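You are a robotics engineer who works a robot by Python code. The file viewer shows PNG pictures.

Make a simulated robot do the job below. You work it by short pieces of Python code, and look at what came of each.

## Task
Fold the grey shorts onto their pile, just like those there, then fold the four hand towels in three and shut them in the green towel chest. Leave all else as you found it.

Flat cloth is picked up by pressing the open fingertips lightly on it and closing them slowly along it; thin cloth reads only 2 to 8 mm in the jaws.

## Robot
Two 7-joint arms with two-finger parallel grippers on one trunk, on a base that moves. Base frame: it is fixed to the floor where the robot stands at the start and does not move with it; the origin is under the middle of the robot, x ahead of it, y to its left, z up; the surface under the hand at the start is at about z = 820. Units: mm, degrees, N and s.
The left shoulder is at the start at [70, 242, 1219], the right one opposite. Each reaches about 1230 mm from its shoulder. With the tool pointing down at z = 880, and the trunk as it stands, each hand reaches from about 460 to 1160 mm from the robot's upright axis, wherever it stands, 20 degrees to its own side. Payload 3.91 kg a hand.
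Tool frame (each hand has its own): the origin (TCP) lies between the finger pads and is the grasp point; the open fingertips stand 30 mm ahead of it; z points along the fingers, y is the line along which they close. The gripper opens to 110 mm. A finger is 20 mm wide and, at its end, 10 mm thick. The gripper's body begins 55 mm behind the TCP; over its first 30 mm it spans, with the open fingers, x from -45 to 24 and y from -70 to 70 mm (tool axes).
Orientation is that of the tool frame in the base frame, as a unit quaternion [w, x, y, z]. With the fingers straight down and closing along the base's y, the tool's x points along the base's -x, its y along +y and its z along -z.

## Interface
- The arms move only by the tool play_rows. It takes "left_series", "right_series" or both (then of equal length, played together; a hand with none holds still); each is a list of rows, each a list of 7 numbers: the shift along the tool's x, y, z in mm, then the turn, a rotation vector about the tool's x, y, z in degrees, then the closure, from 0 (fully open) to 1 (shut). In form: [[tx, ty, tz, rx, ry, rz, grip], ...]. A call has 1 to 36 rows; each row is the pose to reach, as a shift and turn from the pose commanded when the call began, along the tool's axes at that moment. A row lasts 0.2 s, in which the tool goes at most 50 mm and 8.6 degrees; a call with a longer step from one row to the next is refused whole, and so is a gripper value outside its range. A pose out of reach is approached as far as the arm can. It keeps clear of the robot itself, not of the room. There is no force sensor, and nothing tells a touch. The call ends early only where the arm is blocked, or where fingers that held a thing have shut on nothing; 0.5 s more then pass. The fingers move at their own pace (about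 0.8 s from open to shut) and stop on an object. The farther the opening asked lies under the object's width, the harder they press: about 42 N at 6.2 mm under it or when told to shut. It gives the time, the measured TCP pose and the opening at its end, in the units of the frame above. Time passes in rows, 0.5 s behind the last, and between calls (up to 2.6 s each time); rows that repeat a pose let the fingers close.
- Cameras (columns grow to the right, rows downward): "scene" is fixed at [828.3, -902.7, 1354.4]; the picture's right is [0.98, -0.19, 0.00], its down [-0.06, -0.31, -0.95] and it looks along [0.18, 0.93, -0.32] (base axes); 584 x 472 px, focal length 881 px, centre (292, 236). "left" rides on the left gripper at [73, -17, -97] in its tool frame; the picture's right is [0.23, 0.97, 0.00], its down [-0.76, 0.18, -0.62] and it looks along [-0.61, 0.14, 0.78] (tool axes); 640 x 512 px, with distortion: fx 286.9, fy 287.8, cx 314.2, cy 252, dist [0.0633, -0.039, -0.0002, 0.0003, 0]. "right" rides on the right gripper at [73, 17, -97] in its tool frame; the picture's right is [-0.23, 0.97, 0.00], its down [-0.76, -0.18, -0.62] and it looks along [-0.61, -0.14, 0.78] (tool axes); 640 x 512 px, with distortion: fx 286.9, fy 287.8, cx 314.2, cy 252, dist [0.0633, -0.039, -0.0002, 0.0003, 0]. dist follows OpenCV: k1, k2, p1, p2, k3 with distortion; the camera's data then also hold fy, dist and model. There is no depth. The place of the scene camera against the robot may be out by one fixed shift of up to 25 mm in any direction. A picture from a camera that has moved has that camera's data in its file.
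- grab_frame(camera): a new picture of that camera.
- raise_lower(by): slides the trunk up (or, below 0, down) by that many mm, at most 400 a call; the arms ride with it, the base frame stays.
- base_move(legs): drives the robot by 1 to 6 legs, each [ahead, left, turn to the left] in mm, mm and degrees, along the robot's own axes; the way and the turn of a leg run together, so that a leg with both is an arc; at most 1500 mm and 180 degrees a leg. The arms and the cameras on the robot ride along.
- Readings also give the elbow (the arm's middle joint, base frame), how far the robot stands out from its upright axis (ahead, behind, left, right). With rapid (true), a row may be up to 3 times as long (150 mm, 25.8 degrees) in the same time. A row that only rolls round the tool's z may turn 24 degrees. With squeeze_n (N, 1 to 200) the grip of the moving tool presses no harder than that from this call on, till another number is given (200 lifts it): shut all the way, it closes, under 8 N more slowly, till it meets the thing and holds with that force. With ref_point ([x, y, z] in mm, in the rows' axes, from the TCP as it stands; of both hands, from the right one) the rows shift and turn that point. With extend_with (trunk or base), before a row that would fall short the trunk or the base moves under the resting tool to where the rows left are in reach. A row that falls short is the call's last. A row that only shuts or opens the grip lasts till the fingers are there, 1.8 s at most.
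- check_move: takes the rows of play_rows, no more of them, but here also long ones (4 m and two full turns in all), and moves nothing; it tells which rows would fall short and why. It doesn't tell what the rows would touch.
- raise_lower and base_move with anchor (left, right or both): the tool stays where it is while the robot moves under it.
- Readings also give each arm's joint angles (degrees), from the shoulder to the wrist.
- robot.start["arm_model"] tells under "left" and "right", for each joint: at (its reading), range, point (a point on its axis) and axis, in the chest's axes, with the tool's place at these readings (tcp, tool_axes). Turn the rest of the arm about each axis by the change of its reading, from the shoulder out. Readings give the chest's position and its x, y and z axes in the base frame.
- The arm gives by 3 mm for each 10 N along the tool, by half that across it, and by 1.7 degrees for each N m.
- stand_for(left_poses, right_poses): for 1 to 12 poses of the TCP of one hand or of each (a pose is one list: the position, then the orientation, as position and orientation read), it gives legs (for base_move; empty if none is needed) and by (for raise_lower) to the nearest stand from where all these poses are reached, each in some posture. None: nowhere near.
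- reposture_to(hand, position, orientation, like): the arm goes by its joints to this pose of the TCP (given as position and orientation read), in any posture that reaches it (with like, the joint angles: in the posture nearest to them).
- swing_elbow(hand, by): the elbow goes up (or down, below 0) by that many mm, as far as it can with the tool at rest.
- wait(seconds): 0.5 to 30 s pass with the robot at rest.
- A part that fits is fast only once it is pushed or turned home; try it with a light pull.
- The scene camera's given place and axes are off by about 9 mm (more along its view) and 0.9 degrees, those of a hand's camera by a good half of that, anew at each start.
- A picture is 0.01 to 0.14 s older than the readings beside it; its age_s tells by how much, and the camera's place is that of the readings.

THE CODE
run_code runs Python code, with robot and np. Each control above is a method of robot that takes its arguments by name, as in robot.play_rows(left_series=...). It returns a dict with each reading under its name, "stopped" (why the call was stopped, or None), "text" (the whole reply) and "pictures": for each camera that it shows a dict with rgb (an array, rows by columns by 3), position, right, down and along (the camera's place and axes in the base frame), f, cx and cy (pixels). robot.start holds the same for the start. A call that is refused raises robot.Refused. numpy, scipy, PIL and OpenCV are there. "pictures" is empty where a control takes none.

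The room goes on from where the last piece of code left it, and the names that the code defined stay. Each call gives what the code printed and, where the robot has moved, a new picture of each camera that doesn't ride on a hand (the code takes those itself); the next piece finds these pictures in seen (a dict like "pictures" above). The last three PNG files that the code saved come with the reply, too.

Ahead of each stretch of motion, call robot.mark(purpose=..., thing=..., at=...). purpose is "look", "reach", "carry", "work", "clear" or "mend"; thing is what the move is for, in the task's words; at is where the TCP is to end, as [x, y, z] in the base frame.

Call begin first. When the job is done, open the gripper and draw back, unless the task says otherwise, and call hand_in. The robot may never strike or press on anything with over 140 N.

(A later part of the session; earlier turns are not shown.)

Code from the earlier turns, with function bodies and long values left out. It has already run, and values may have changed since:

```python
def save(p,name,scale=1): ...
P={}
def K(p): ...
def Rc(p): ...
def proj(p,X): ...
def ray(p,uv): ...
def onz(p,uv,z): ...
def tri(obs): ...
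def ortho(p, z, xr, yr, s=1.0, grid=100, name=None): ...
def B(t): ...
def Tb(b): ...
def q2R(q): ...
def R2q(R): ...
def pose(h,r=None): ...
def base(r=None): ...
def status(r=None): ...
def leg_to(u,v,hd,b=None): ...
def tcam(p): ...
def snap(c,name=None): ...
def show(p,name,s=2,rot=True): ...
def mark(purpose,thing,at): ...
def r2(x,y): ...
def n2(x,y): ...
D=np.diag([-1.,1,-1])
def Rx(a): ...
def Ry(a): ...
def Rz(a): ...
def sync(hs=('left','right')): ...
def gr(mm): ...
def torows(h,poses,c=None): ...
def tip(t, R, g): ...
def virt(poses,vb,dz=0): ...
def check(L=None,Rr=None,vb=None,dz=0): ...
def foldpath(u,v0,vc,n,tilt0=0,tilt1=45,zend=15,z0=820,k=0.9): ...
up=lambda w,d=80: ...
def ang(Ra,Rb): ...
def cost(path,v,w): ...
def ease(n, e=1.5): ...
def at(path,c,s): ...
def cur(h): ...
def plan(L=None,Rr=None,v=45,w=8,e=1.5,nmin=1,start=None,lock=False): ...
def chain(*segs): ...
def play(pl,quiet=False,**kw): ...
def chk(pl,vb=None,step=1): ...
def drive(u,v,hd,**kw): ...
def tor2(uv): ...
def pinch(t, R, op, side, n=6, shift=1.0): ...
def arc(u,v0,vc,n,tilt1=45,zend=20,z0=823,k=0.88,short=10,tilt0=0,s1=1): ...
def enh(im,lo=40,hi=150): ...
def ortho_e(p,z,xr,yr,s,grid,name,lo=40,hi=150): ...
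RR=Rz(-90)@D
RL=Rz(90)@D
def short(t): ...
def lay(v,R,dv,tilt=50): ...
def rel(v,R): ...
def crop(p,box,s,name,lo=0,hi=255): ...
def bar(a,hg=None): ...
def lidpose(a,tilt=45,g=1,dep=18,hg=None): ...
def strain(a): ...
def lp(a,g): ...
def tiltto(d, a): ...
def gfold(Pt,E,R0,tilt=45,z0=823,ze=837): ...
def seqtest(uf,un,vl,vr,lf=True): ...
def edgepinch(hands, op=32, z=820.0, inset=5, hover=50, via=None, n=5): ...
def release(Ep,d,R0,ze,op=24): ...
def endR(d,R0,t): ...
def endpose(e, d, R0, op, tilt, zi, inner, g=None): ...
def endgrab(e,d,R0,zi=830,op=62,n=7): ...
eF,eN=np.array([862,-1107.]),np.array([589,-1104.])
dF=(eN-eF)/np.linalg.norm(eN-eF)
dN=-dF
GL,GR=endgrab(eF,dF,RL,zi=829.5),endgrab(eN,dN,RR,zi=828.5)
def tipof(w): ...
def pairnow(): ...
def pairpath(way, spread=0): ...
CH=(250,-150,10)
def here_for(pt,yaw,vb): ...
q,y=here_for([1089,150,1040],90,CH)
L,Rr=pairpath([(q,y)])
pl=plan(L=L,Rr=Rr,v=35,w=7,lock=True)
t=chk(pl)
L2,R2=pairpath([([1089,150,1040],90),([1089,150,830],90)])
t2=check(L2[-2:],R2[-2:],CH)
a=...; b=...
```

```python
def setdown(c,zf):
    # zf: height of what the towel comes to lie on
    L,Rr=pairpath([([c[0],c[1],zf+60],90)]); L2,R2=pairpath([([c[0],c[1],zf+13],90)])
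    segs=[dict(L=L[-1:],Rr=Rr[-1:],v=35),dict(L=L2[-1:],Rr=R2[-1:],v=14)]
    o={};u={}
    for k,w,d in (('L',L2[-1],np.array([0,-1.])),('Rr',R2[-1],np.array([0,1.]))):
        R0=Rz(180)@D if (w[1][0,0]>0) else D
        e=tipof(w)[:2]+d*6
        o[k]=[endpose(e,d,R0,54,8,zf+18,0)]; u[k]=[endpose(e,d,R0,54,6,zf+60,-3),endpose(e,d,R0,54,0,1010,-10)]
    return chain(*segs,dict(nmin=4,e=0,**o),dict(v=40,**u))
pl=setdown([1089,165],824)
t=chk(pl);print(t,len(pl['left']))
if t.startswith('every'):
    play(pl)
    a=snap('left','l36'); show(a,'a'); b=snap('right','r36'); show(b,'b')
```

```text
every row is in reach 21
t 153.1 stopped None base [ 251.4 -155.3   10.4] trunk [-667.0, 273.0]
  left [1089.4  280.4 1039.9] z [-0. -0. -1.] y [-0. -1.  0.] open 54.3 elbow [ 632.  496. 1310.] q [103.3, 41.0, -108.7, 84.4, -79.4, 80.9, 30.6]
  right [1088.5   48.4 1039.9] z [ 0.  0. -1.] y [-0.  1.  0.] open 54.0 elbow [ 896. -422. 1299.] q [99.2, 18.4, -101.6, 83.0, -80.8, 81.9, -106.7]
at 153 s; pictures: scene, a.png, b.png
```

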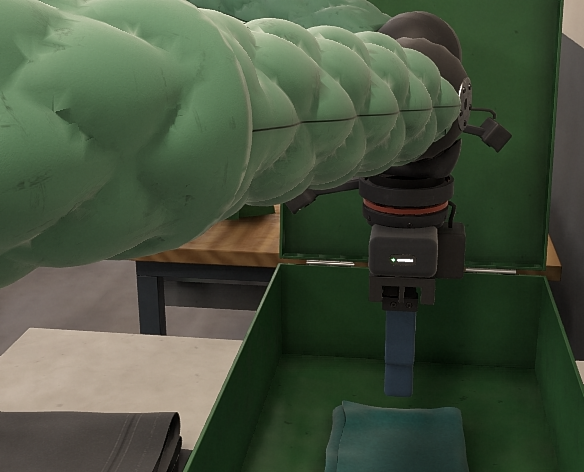

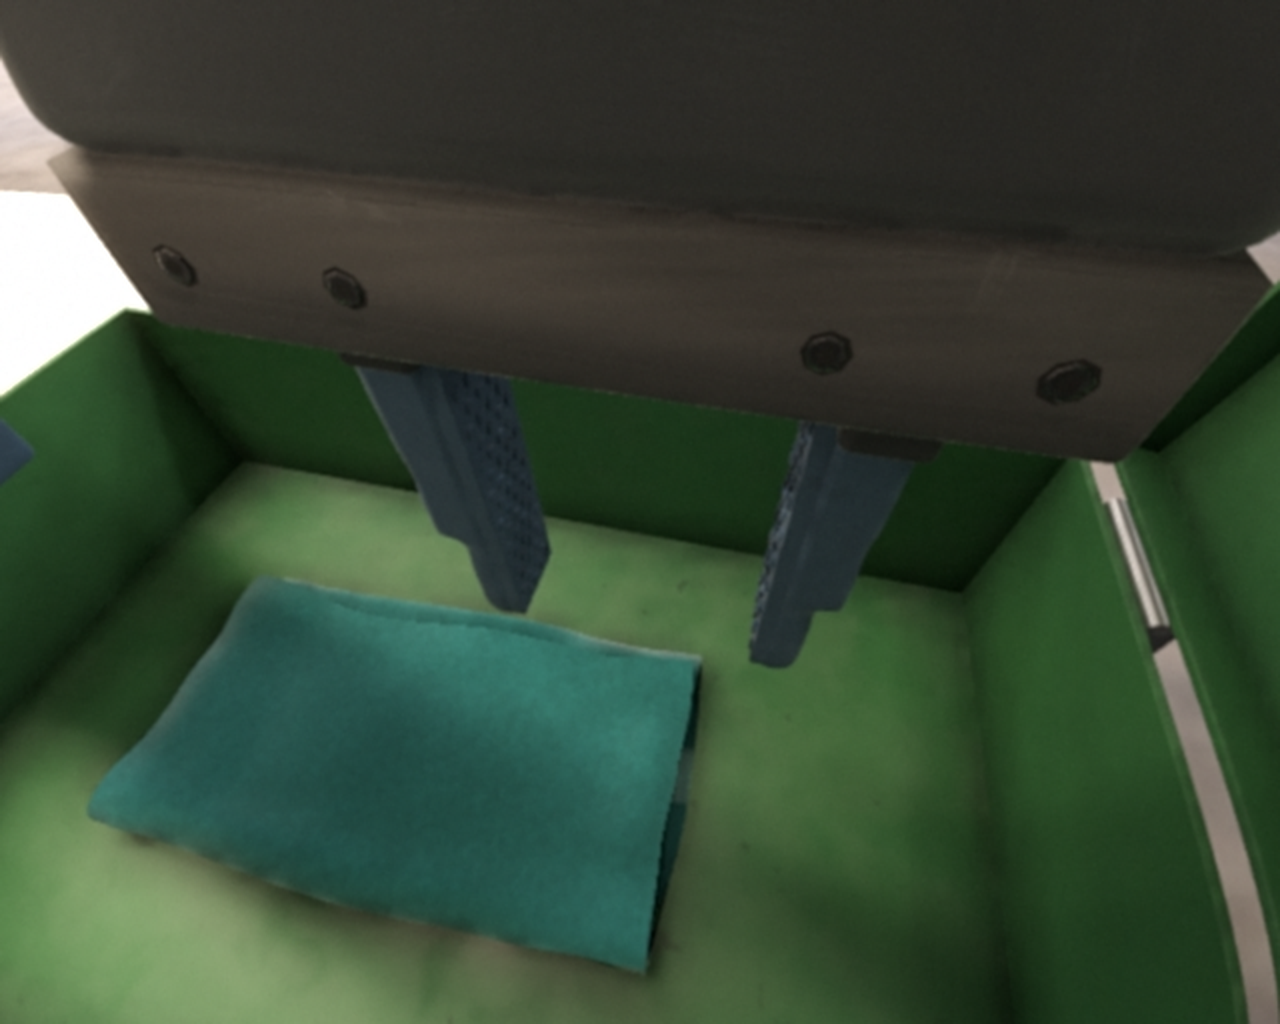

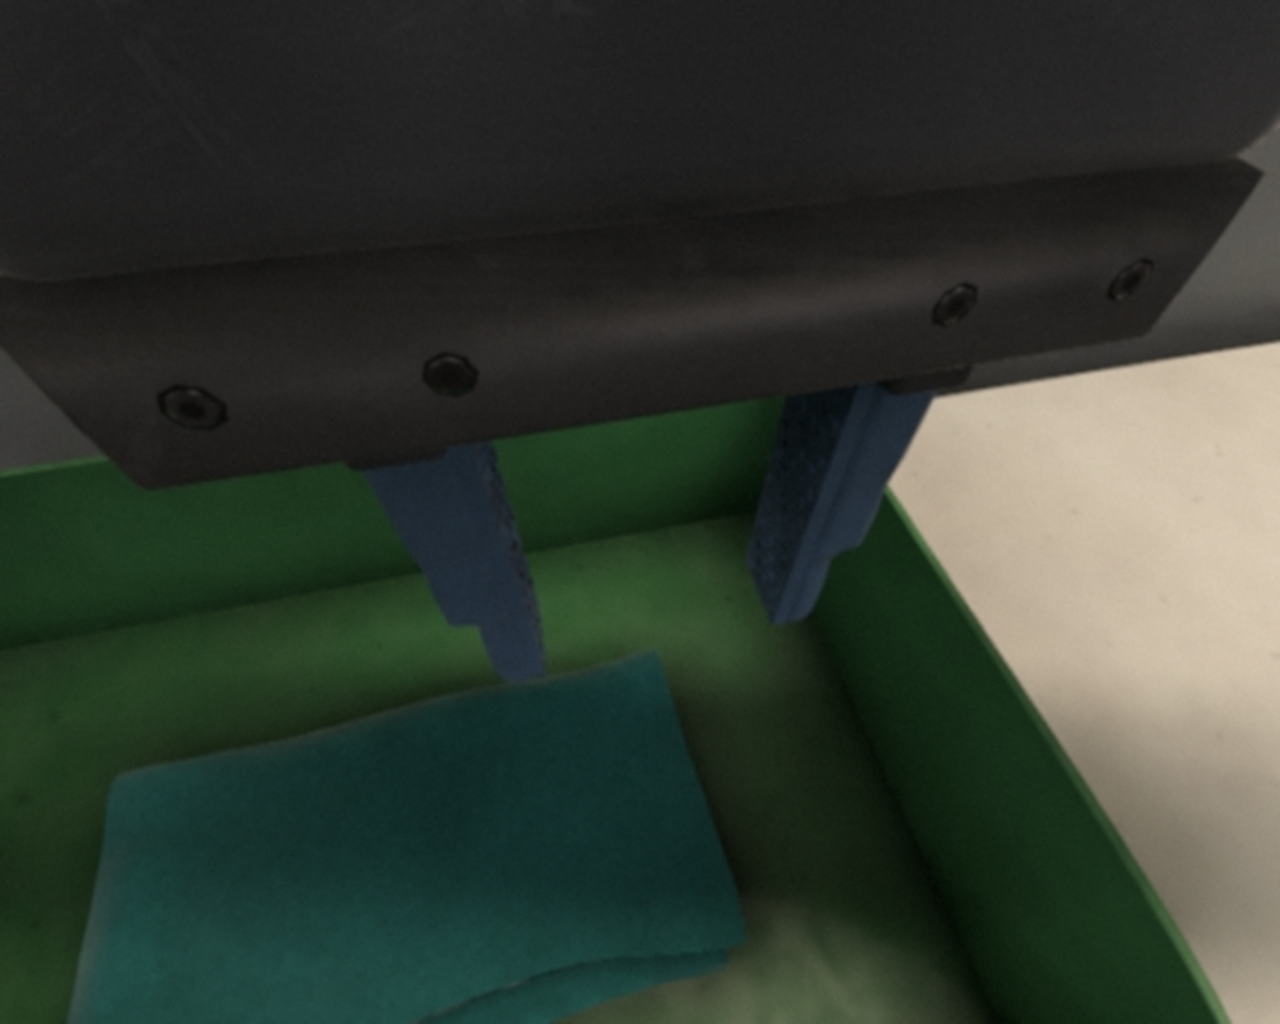

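```python
D2=Rz(180)@D
def turned(seq,a): return [(p,R@Rz(a),g) for p,R,g in seq]
vb=(225,-960,-15)
sl,sr=seqtest(1178,935,-910,-1330)
t=check(turned(sl,180),sr,vb); print(t)
if t.startswith('every'):
    mark('reach','hand towels',[1178,-940,852])
    drive(*vb)
    a=snap('left','l37'); b=snap('right','r37')
    ortho(a,824,(840,1300),(-1420,-840),2,20,'a'); ortho(b,824,(840,1300),(-1720,-840),1.6,50,'b');
```

```text
every row is in reach
t 157.9 stopped None base [ 218.3 -961.2  -16. ] trunk [-668.0, 272.0]
  left [1161.5 -939.7 1040.1] z [-0. -0. -1.] y [-0.44 -0.9   0.  ] open 54.3 elbow [ 846. -544. 1310.] q [103.3, 41.1, -108.7, 84.5, -79.4, 80.9, 30.7]
  right [ 1059.2 -1147.5  1040. ] z [ 0.01  0.   -1.  ] y [0.44 0.9  0.01] open 54.0 elbow [  680. -1485.  1299.] q [99.2, 18.5, -101.6, 83.0, -80.8, 81.9, -106.7]
at 158 s; pictures: scene, a.png, b.png
```

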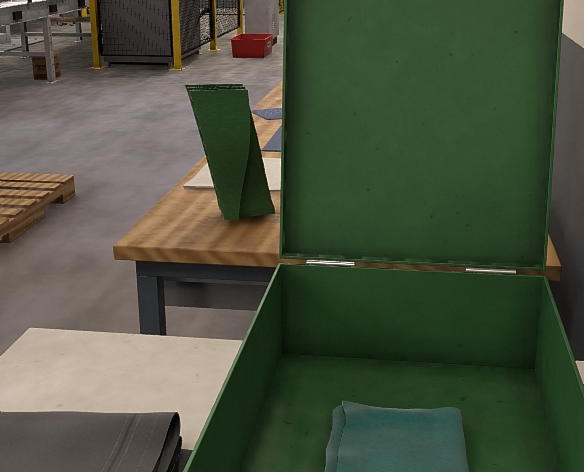

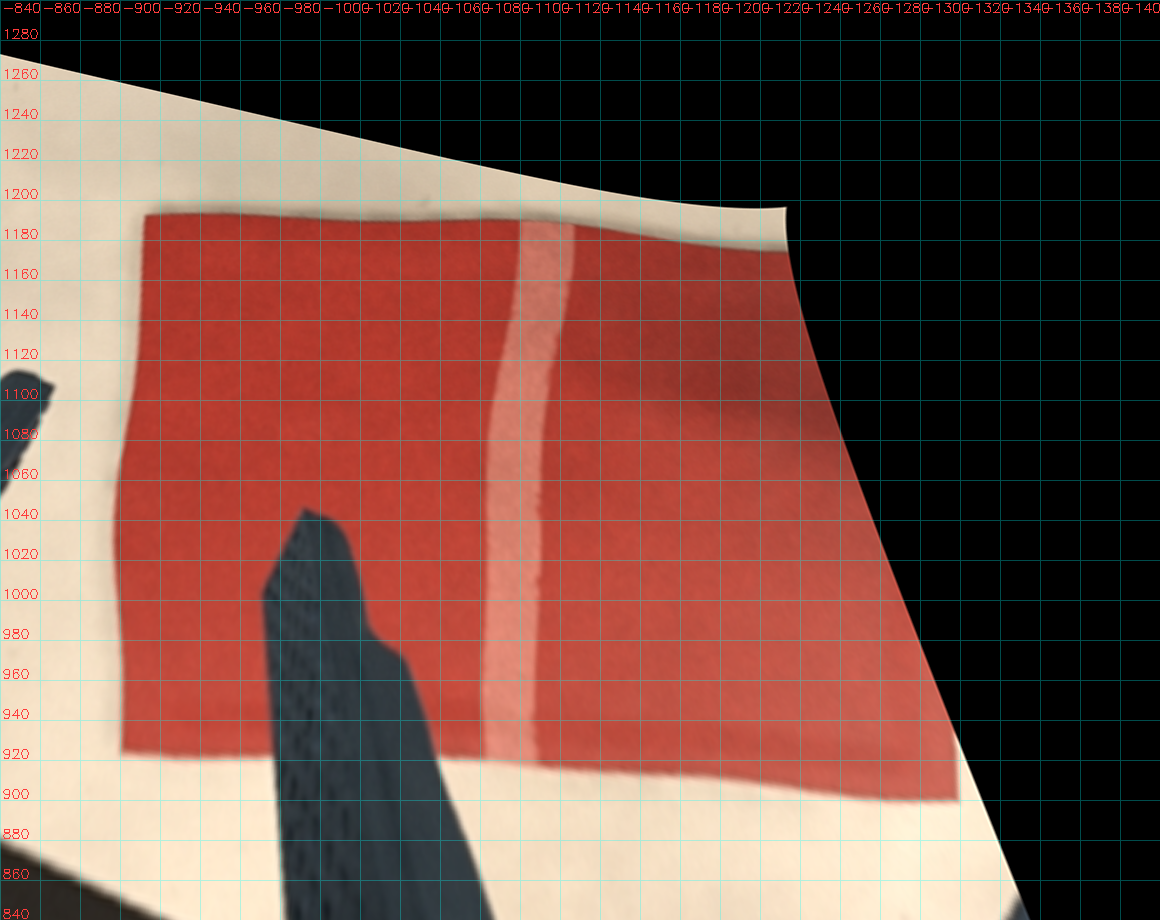

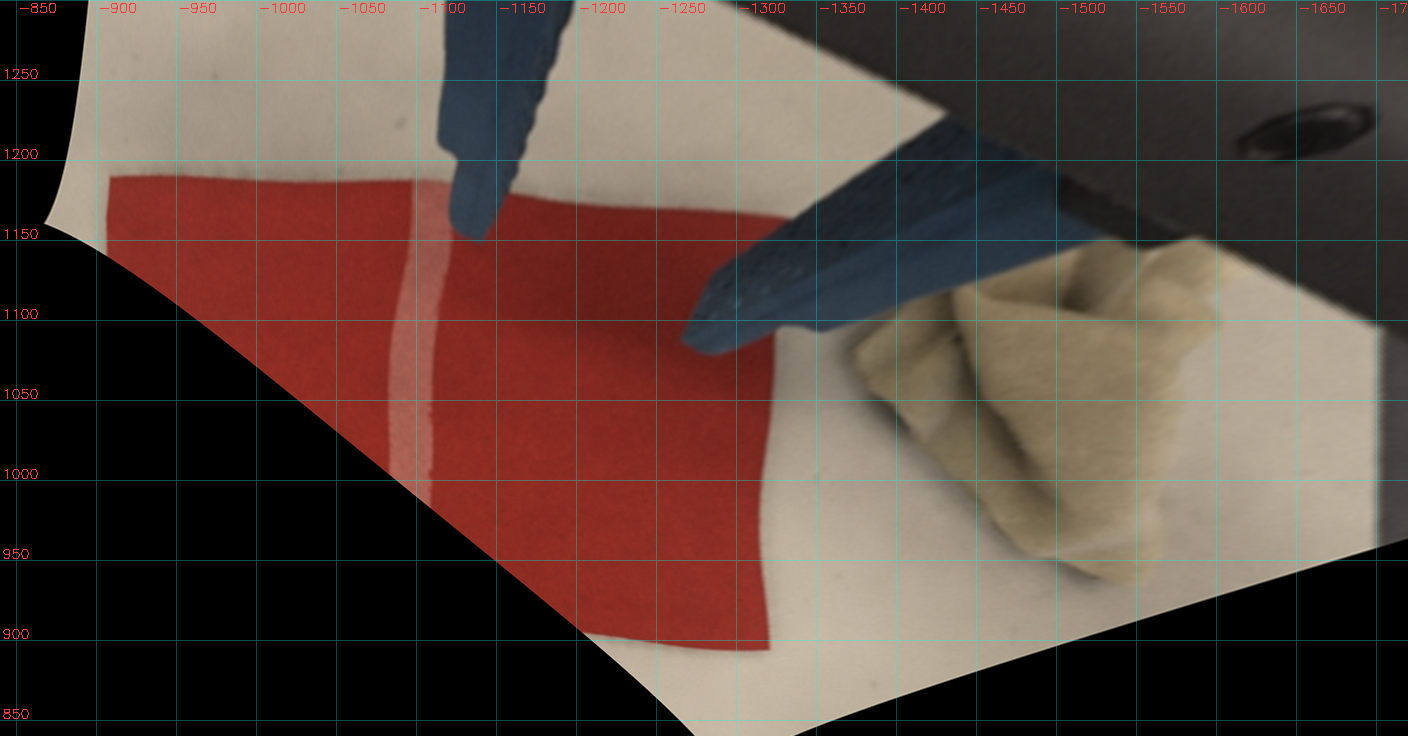

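```python
def unit(x): x=np.array(x,float); return x/np.linalg.norm(x)
def yawR(d,R0):  # R0 turned so that the jaws close along d
    a=np.degrees(np.arctan2(d[1],d[0])-np.arctan2(R0[1,1],R0[0,1])); a=(a+90)%180-90; return Rz(a)@R0
def grab_end(cl,cr,d,Rl,Rr_,z=821,via=None,hover=40):
    cl,cr=np.array(cl,float),np.array(cr,float); s=unit(cr-cl)
    pl,E=edgepinch({'left':(cl+18*s,d,Rl),'right':(cr-18*s,d,Rr_)},op=44,z=z,inset=4,hover=hover,n=6,via=via)
    t=chk(pl); assert t.startswith('every'),t
    mark('reach','hand towels',pl['left'][-1][0]); r=play(pl)
    return E,(r['left_opening']>4 and r['right_opening']>4)
def fold_end(El,Er,Rl,Rr_,ze,afterL,afterR):
    el,er=tipof(cur('left'))[:2],tipof(cur('right'))[:2]
    FL=gfold(el,El,Rl,ze=ze); FR=gfold(er,Er,Rr_,ze=ze)
    rl,rr=release(El,unit(El-el),Rl,ze),release(Er,unit(Er-er),Rr_,ze)
    p1=chain(dict(L=FL,Rr=FR,v=22,lock=True),dict(L=rl[0],Rr=rr[0],nmin=3,e=0),dict(L=rl[1]+afterL,Rr=rr[1]+afterR,v=35,lock=True))
    t=chk(p1); assert t.startswith('every'),t
    mark('work','hand towels',FL[-1][0]); play(p1)
d=unit([-23,-421]); Rl,Rr_=yawR(d,D2),yawR(d,D)
E,ok=grab_end((1192,-912),(921,-901),d,Rl,Rr_)
a=snap('left','l38'); show(a,'a',1); b=snap('right','r38'); show(b,'b',1)
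if ok:
    g=gr(44); d2=unit([-15,-421])
    El,Er=E['left']+d2*183,E['right']+d2*183
    fold_end(El,Er,Rl,Rr_,839,[tip([1160,-1250,950],tiltto(d,12)@Rl,g),tip([1155,-1285,965],Rl,g)],[tip([922,-1240,950],tiltto(d,12)@Rr_,g),tip([915,-1275,965],Rr_,g)])
    a=snap('left','l39'); b=snap('right','r39')
    ortho(a,826,(840,1240),(-1400,-980),2.5,20,'a'); ortho(b,826,(840,1240),(-1400,-980),2.5,20,'b');
```

```text
t 162.2 stopped None base [ 218.4 -961.   -16. ] trunk [-668.0, 272.0]
  left [1171.8 -954.2  854.1] z [-0. -0. -1.] y [-0.06 -1.    0.  ] open 6.2 elbow [ 868. -585. 1224.] q [91.9, 36.6, -112.2, 78.3, -84.3, 69.5, 53.1]
  right [ 936.6 -945.1  853.5] z [ 0.  0. -1.] y [0.05 1.   0.  ] open 5.9 elbow [  732. -1381.  1204.] q [89.2, 6.2, -107.6, 92.3, -92.3, 72.1, -106.1]
t 168.3 stopped None base [ 218.4 -961.   -16. ] trunk [-668.0, 272.0]
  left [ 1155.2 -1283.8   993.5] z [-0.  0. -1.] y [-0.06 -1.   -0.  ] open 43.9 elbow [ 878. -859. 1266.] q [95.7, 7.4, -105.9, 55.4, -77.0, 80.6, 58.8]
  right [  914.9 -1274.1   994.6] z [-0.  0. -1.] y [0.06 1.   0.  ] open 44.4 elbow [  562. -1629.  1269.] q [97.0, 38.4, -102.1, 106.0, -87.3, 80.8, -125.6]
at 168 s; pictures: scene, a.png, b.png
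```

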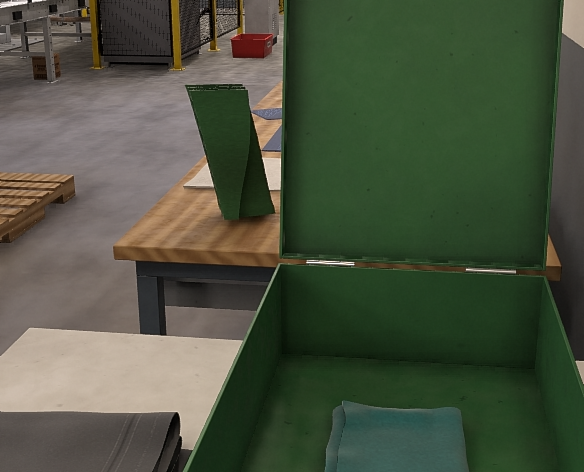

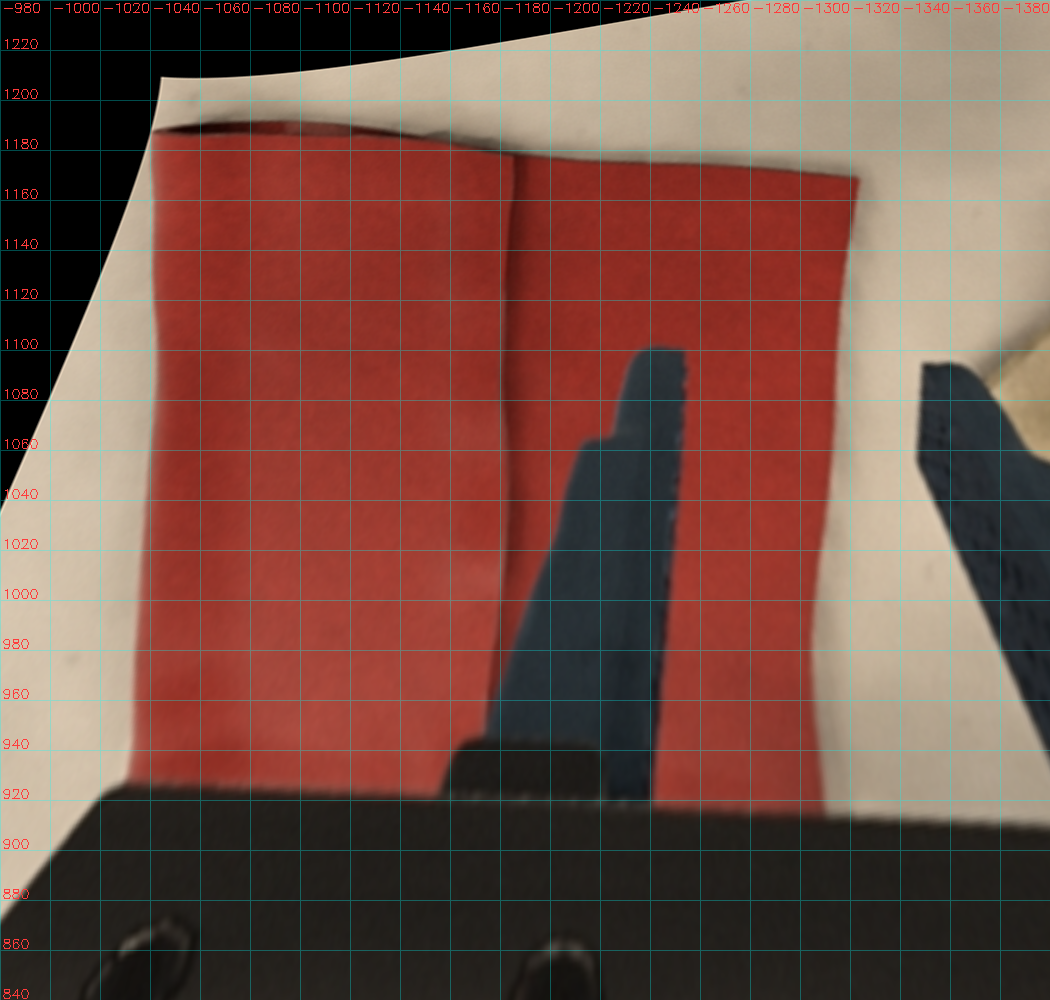

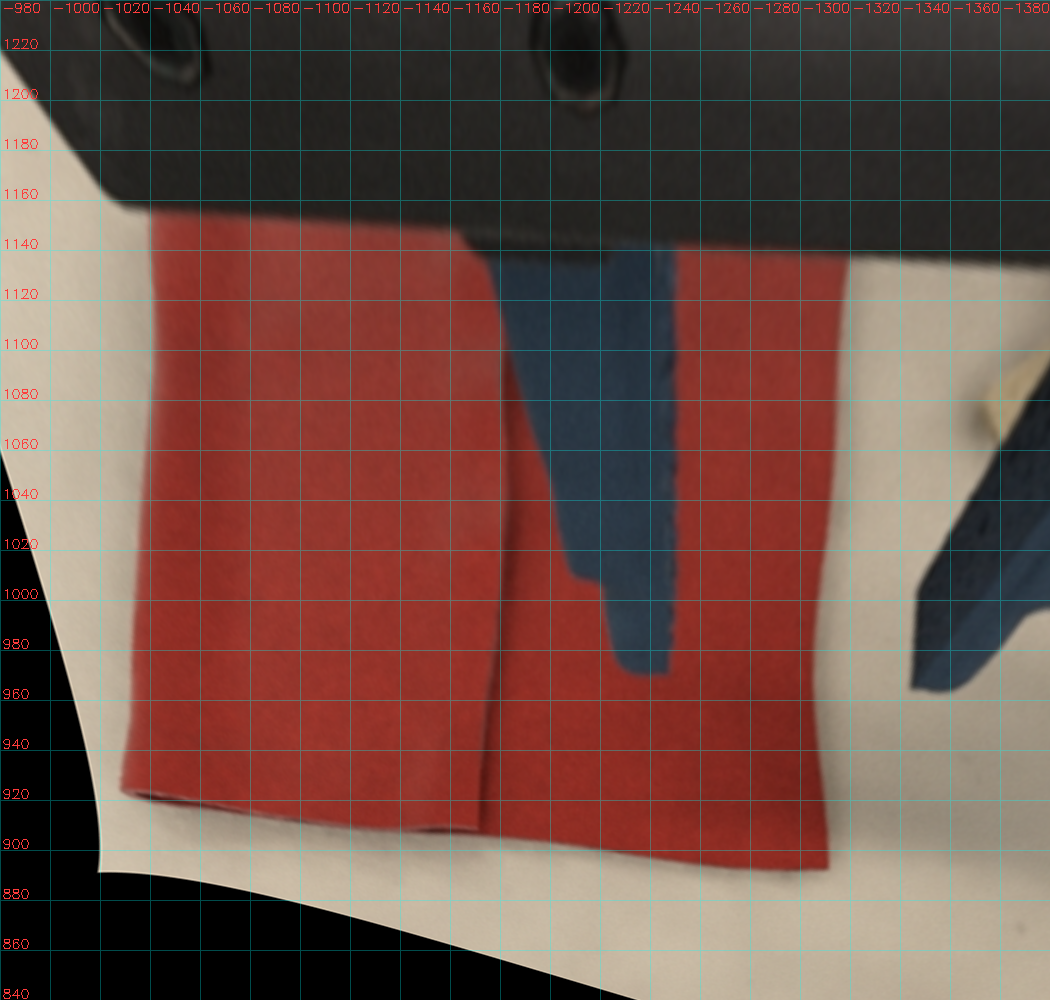

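```python
d=unit([20,421]); Rl,Rr_=yawR(d,D2),yawR(d,D)
E,ok=grab_end((1168,-1324),(893.5,-1311),d,Rl,Rr_)
a=snap('left','l40'); show(a,'a',1); b=snap('right','r40'); show(b,'b',1)
if ok:
    g=gr(62); d2=unit([29,421])
    El,Er=E['left']+d2*169,E['right']+unit([36,421])*169
    fold_end(El,Er,Rl,Rr_,843,[tip([1170,-1060,950],tiltto(d,12)@Rz(160)@D,g),tip([1165,-1105,985],Rz(130)@D,g)],[tip([925,-1050,950],tiltto(d,12)@Rz(-15)@D,g),tip([915,-1100,1000],Rz(-40)@D,g)])
    a=snap('left','l41'); b=snap('right','r41')
    ortho(a,832,(860,1240),(-1280,-960),2.5,20,'a'); ortho(b,832,(860,1240),(-1280,-960),2.5,20,'b');
```

```text
t 171.5 stopped None base [ 218.4 -961.   -16. ] trunk [-668.0, 272.0]
  left [ 1152.  -1278.5   853.9] z [-0. -0. -1.] y [-0.05 -1.    0.  ] open 6.4 elbow [ 876. -871. 1187.] q [87.4, 6.1, -108.2, 52.1, -80.7, 73.5, 58.2]
  right [  913.9 -1266.1   853.5] z [-0.  0. -1.] y [0.05 1.   0.  ] open 6.2 elbow [  580. -1615.  1197.] q [88.0, 36.0, -106.1, 102.7, -96.0, 73.4, -125.0]
t 178.4 stopped None base [ 218.4 -961.   -16. ] trunk [-668.0, 272.0]
  left [ 1164.5 -1104.2  1014.2] z [ 0.  0. -1.] y [-0.77 -0.64  0.  ] open 63.2 elbow [ 886. -679. 1273.] q [96.5, 26.5, -102.1, 73.9, -82.3, 82.5, 12.0]
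  right [  915.3 -1099.   1030.3] z [-0. -0. -1.] y [ 0.64  0.77 -0.  ] open 62.9 elbow [  655. -1528.  1282.] q [97.1, 23.9, -97.8, 105.0, -85.6, 83.6, -75.5]
at 178 s; pictures: scene, a.png, b.png
```

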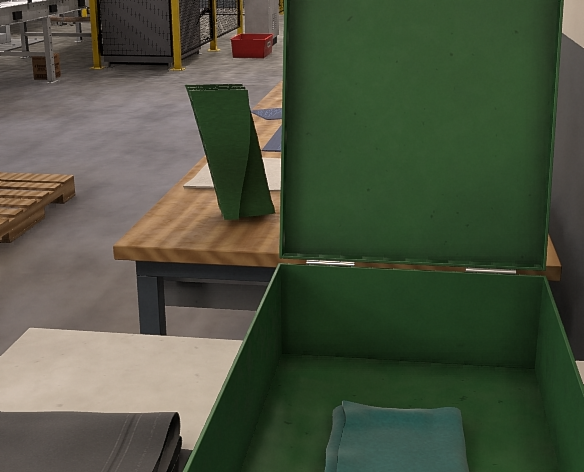

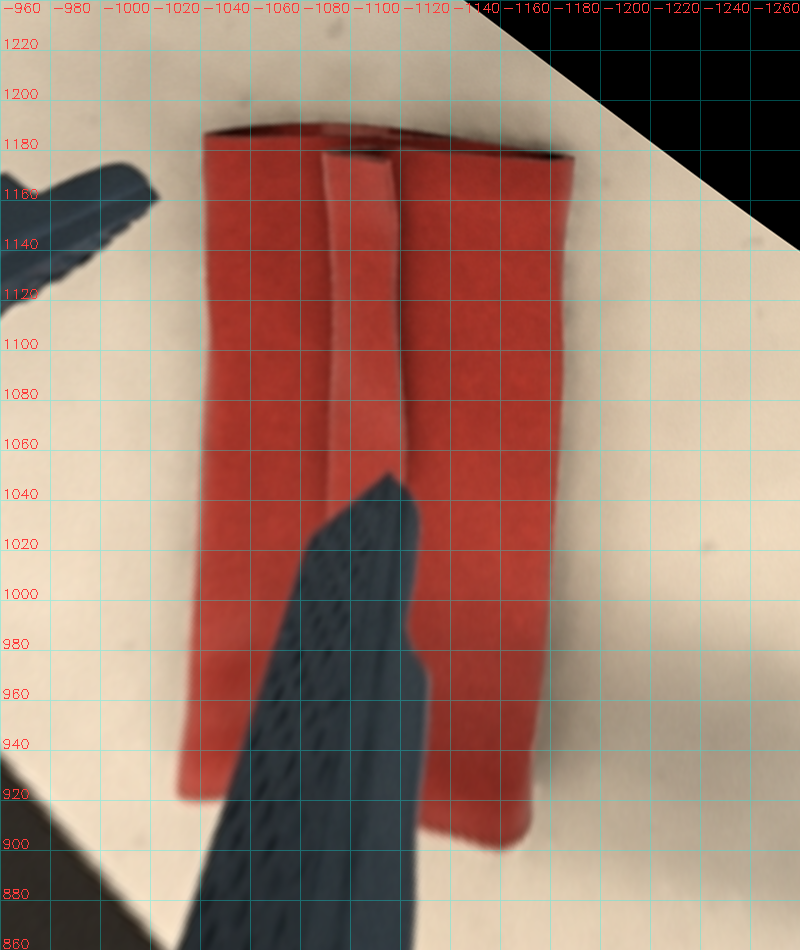

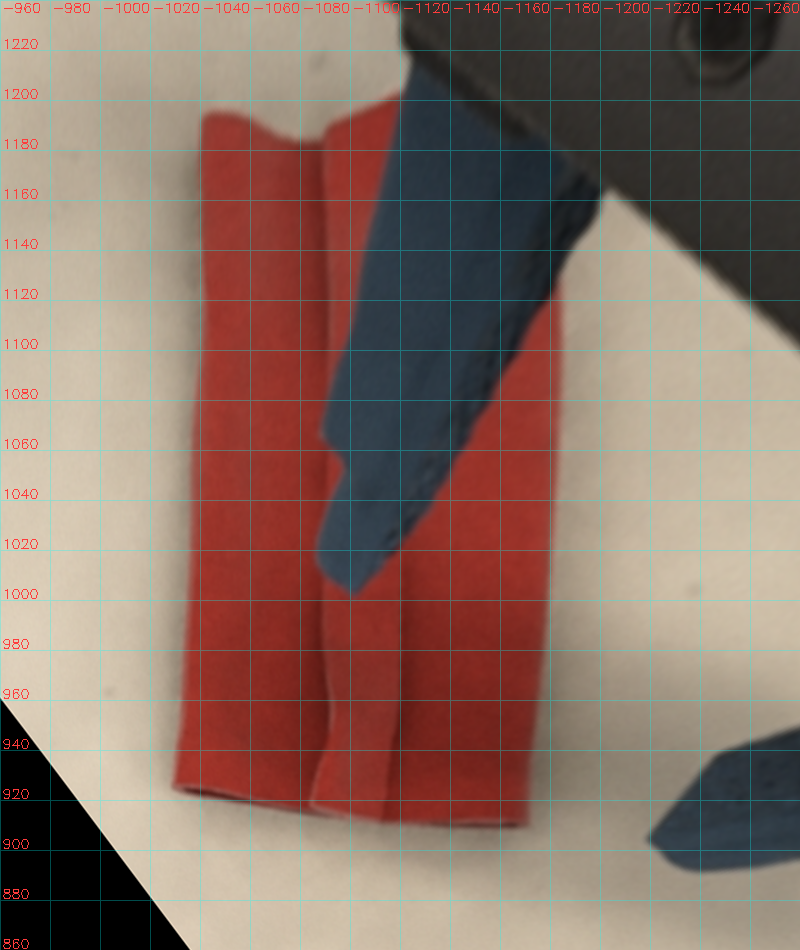

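```python
Rl,Rr_=Rz(-3)@RL,Rz(-3)@RR; g=gr(62)
def brush(u,v,R): return [tip([u,v-32,880],R,g)],[tip([u,v-27,838],R,g)],[tip([u+2,v+30,839],R,g),tip([u+3,v+50,850],R,g)]
bl,br=brush(1145,-1118,Rl),brush(955,-1118,Rr_)
eF,eN=np.array([1184,-1114.]),np.array([912,-1101.]); dF=unit(eN-eF); dN=-dF
pl=chain(dict(L=bl[0],Rr=br[0],v=45,w=8.4),dict(L=bl[1],Rr=br[1],v=18),dict(L=bl[2],Rr=br[2],v=16),
   dict(L=[tip([1148,-1070,880],Rl,g),endpose(eF,dF,Rl,62,7.5,890,60)],Rr=[tip([950,-1070,880],Rr_,g),endpose(eN,dN,Rr_,62,7.5,890,60)],v=30))
t=chk(pl);print(t,len(pl['left']))
if t.startswith('every'):
    mark('mend','hand towels',pl['left'][-1][0])
    play(pl)
    a=snap('left','l42'); b=snap('right','r42'); show(a,'a'); show(b,'b')
```

```text
every row is in reach 23
t 184.2 stopped None base [ 218.4 -961.   -16. ] trunk [-668.0, 272.0]
  left [ 1158.8 -1112.    914. ] z [-0.13  0.01 -0.99] y [-0.99  0.05  0.13] open 61.5 elbow [ 891. -708. 1211.] q [89.5, 23.7, -102.0, 67.8, -79.9, 82.4, -34.6]
  right [  937.4 -1102.6   915.2] z [ 0.13 -0.01 -0.99] y [ 0.99 -0.05  0.13] open 62.9 elbow [  663. -1523.  1230.] q [91.8, 23.0, -104.1, 104.0, -99.7, 73.9, -19.7]
at 184 s; pictures: scene, a.png, b.png
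```

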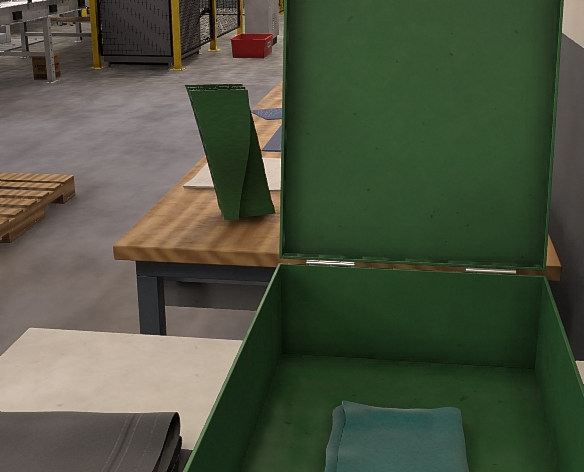

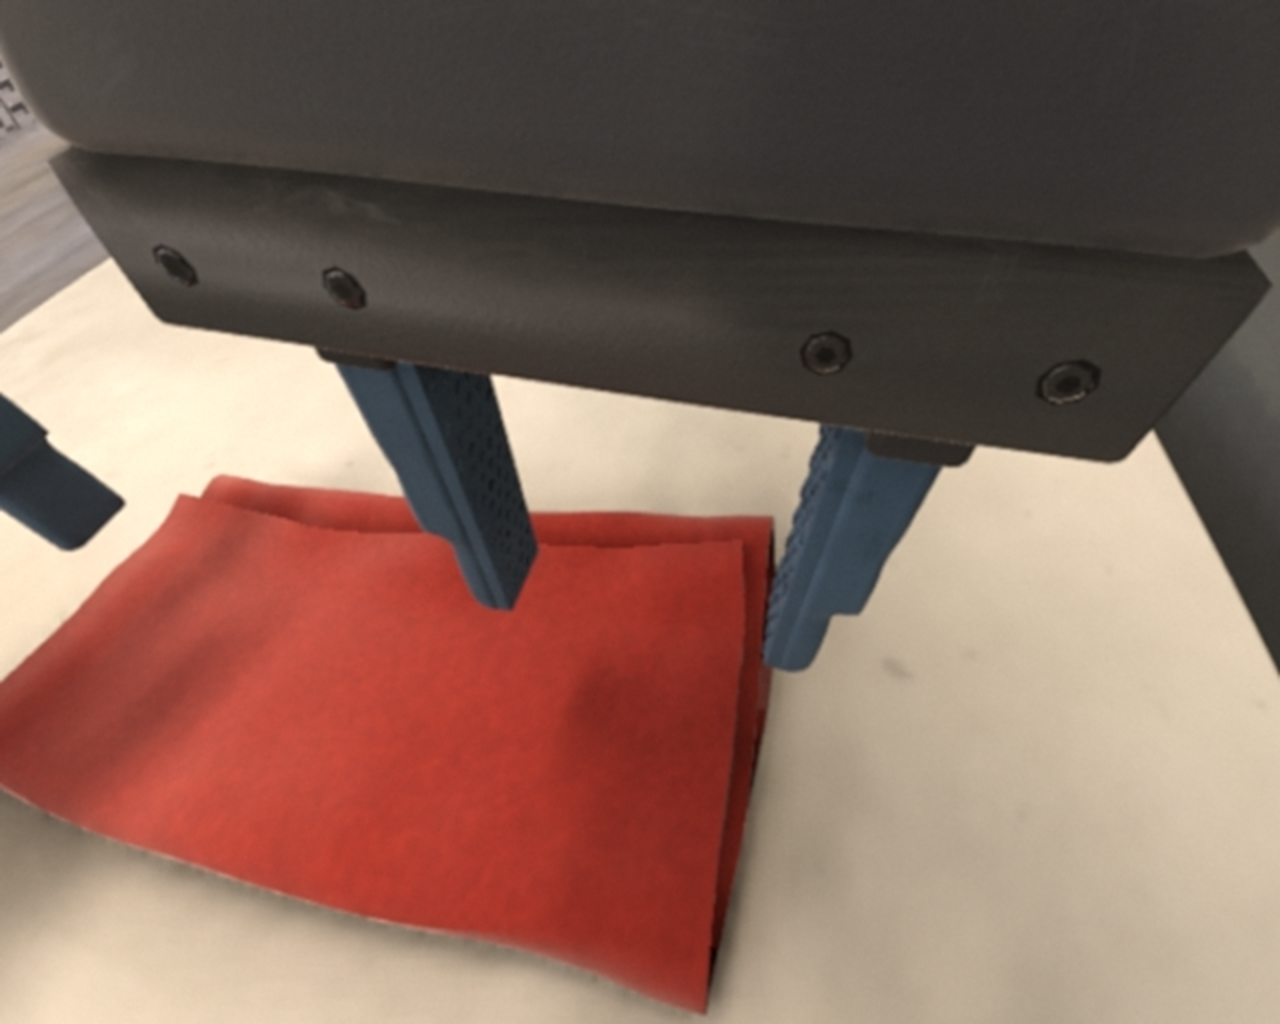

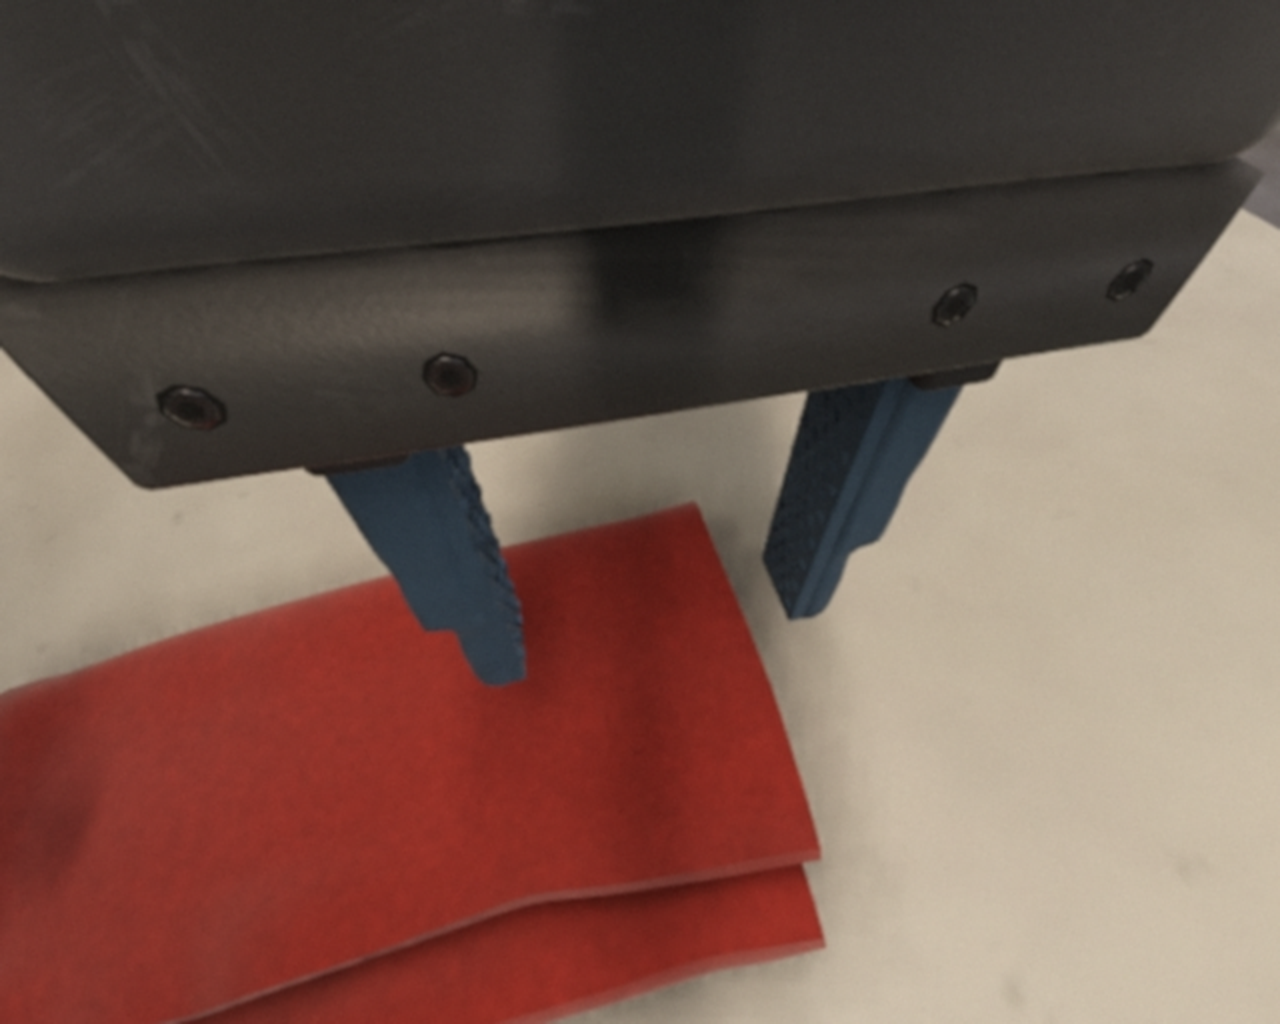

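```python
print(onz(P['l42'],[r2(766,720)],824),onz(P['l42'],[r2(738,700)],833),onz(P['r42'],[r2(770,685)],832))
def pick_folded(eF,eN,Rl,Rr_):
    dF=unit(eN-eF); dN=-dF
    HL=[endpose(eF,dF,Rl,62,7.5,z,60) for z in (842,829.5)]; HR=[endpose(eN,dN,Rr_,62,7.5,z,60) for z in (842,829)]
    pl=chain(dict(L=HL[:1],Rr=HR[:1],v=25),dict(L=HL[1:],Rr=HR[1:],v=6.6,e=0))
    GL,GR=endgrab(eF,dF,Rl,zi=829.5),endgrab(eN,dN,Rr_,zi=829)
    d3=np.array([*dF,0])
    pl['left']+=GL; pl['right']+=GR
    st={'left':GL[-1],'right':GR[-1]}
    p2=plan(L=[(GL[-1][0]+3*d3+[0,0,60],GL[-1][1],1)],Rr=[(GR[-1][0]-3*d3+[0,0,60],GR[-1][1],1)],v=20,start=st)
    pl['left']+=[GL[-1]]+p2['left']; pl['right']+=[GR[-1]]+p2['right']
    t=chk(pl); assert t.startswith('every'),t
    mark('reach','hand towels',GL[-1][0]); return play(pl)
eF,eN=np.array([1185,-1114.]),np.array([911,-1101.])
r=pick_folded(eF,eN,Rl,Rr_)
a=snap('left','l43'); b=snap('right','r43'); show(a,'a'); show(b,'b')
```

```text
[[ 1185.9 -1114.5   824. ]] [[ 1177.1 -1112.9   833. ]] [[  912.9 -1092.4   832. ]]
t 189.4 stopped None base [ 218.4 -961.   -16. ] trunk [-668.0, 272.0]
  left [ 1140.5 -1110.6   913.9] z [-0.28  0.01 -0.96] y [-0.96  0.05  0.28] open 8.9 elbow [ 891. -713. 1200.] q [88.3, 23.0, -100.5, 65.6, -73.9, 88.3, -36.4]
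  right [  955.3 -1102.5   914.4] z [ 0.28 -0.01 -0.96] y [ 0.96 -0.05  0.28] open 10.7 elbow [  661. -1525.  1230.] q [92.0, 23.3, -105.1, 105.3, -108.8, 70.4, -16.0]
at 189 s; pictures: scene, a.png, b.png
```

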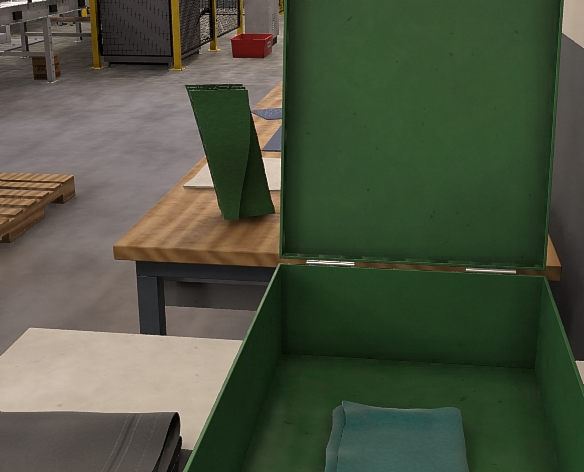

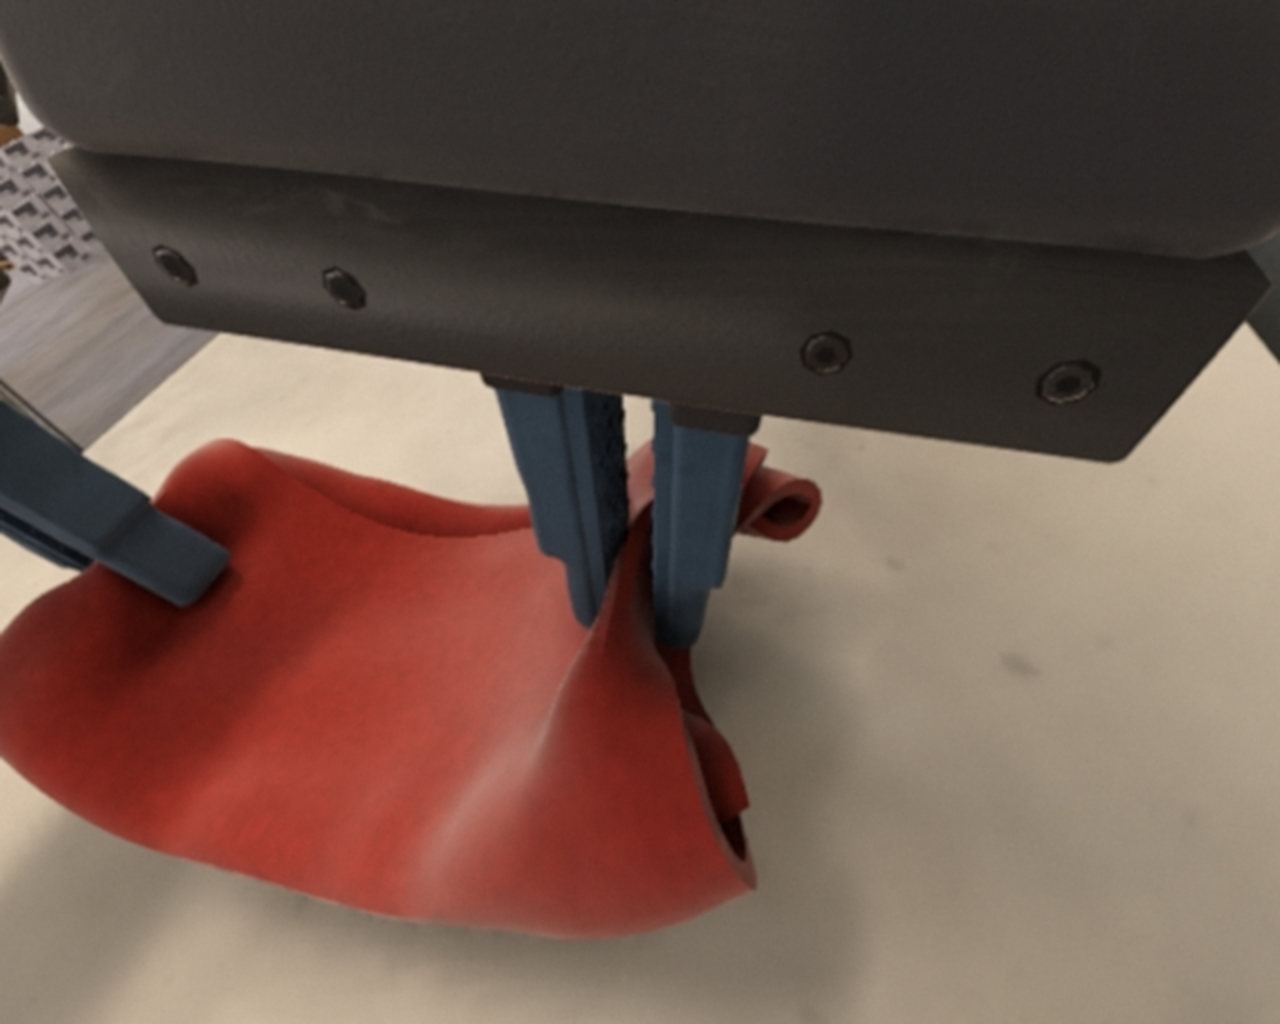

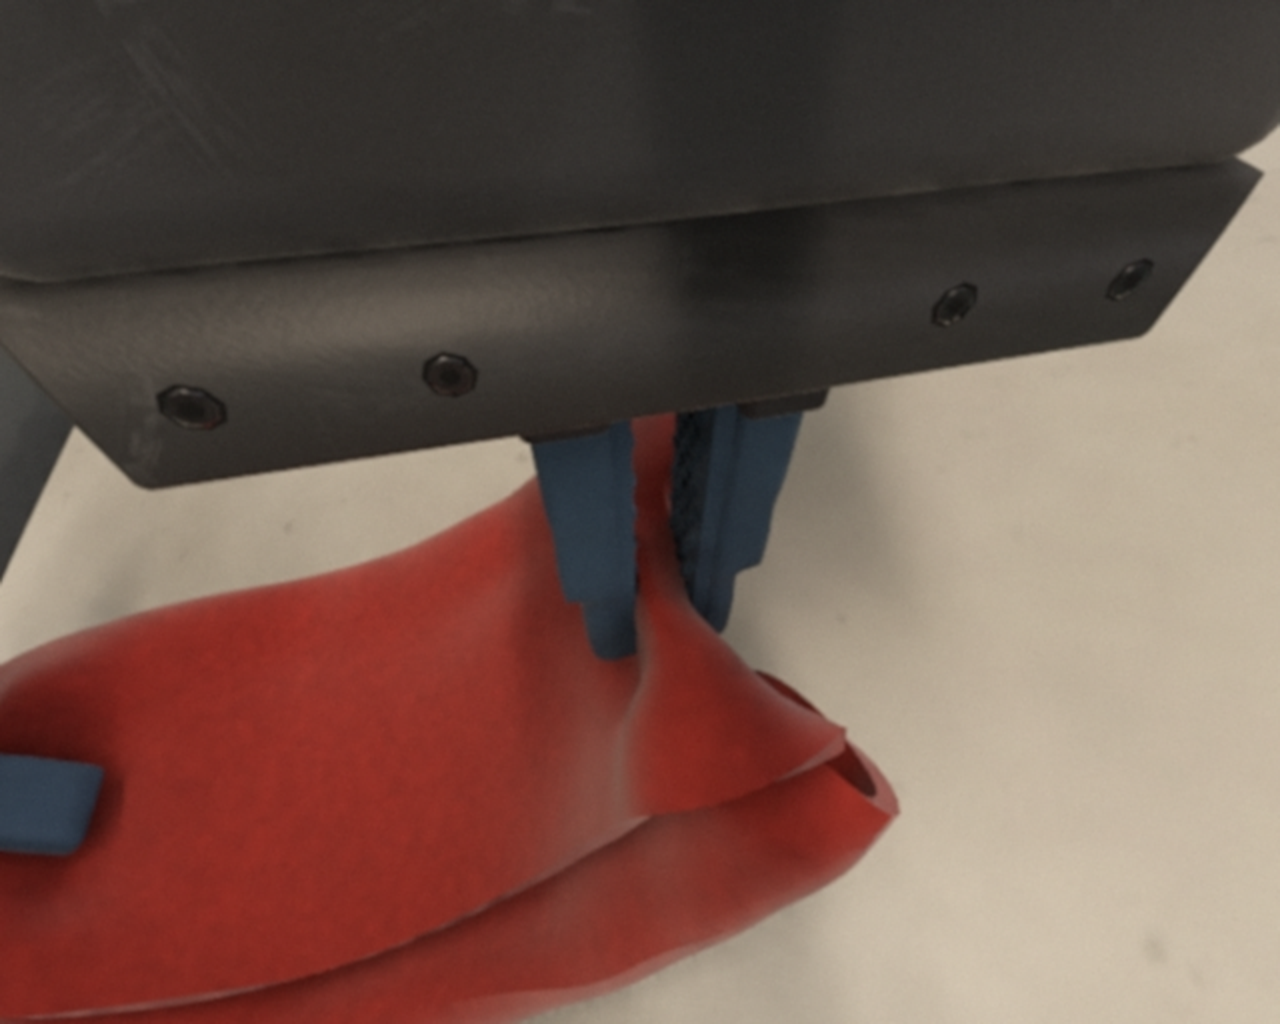

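```python
c=np.vstack([onz(P['l36'],[r2(255,578),r2(700,657),r2(647,971),r2(89,808)],836),onz(P['r36'],[r2(657,653),r2(746,941),r2(117,777)],836)]);print(c)
def to_chest(zf,c=(1089,165)):
    q,y=here_for([c[0],c[1],1040],90,CH)
    L,Rr=pairpath([(q,y)]); pl=plan(L=L,Rr=Rr,v=35,w=7,lock=True)
    t=chk(pl); assert t.startswith('every'),t
    mark('carry','hand towels',[c[0],c[1]+95,zf+42]); play(pl); r=drive(*CH)
    assert r['left_opening']>5 and r['right_opening']>5 and not r['stopped']
    snap('left','lc'); snap('right','rc')
    pl=setdown(c,zf); t=chk(pl); assert t.startswith('every'),t
    play(pl)
to_chest(838)
a=snap('left','l44'); b=snap('right','r44'); show(a,'a'); show(b,'b')
```

```text
[[1027.5   18.3  836. ]
 [1019.   292.6  836. ]
 [1157.8  294.7  836. ]
 [1158.2   23.6  836. ]
 [1157.1   29.1  836. ]
 [1023.3   22.9  836. ]
 [1155.5  301.5  836. ]]
t 192.8 stopped None base [ 218.4 -961.   -16. ] trunk [-668.0, 272.0]
  left [1152.1 -960.7 1067.5] z [-0.12 -0.25 -0.96] y [-0.43 -0.86  0.28] open 8.6 elbow [ 842. -525. 1280.] q [98.9, 43.5, -99.6, 83.1, -69.3, 79.2, 26.7]
  right [ 1070.1 -1128.7  1068.3] z [ 0.12  0.26 -0.96] y [0.43 0.86 0.29] open 9.9 elbow [  665. -1516.  1270.] q [95.7, 22.4, -94.0, 85.5, -80.1, 72.3, -107.3]
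t 198.8 stopped None base [ 241.7 -127.7   10.6] trunk [-667.0, 273.0]
  left [1079.1  286.5 1067.3] z [ 0.   -0.28 -0.96] y [ 0.   -0.96  0.28] open 8.5 elbow [ 608.  537. 1280.] q [98.8, 43.5, -99.5, 83.1, -69.1, 79.3, 26.7]
  right [1081.   100.  1068.3] z [-0.    0.28 -0.96] y [0.   0.96 0.28] open 9.8 elbow [ 891. -427. 1271.] q [95.8, 22.2, -94.1, 85.3, -80.2, 72.5, -107.4]
t 204.2 stopped None base [ 241.7 -127.8   10.6] trunk [-667.0, 273.0]
  left [1088.5  280.2 1041.2] z [ 0.  0. -1.] y [-0. -1. -0.] open 53.8 elbow [ 635.  509. 1304.] q [102.0, 39.0, -106.6, 84.0, -80.3, 81.6, 32.2]
  right [1088.8   48.7 1039.8] z [ 0.01  0.   -1.  ] y [0. 1. 0.] open 54.2 elbow [ 889. -419. 1294.] q [98.7, 21.2, -100.9, 84.3, -81.9, 82.6, -107.3]
at 204 s; pictures: scene, a.png, b.png
```

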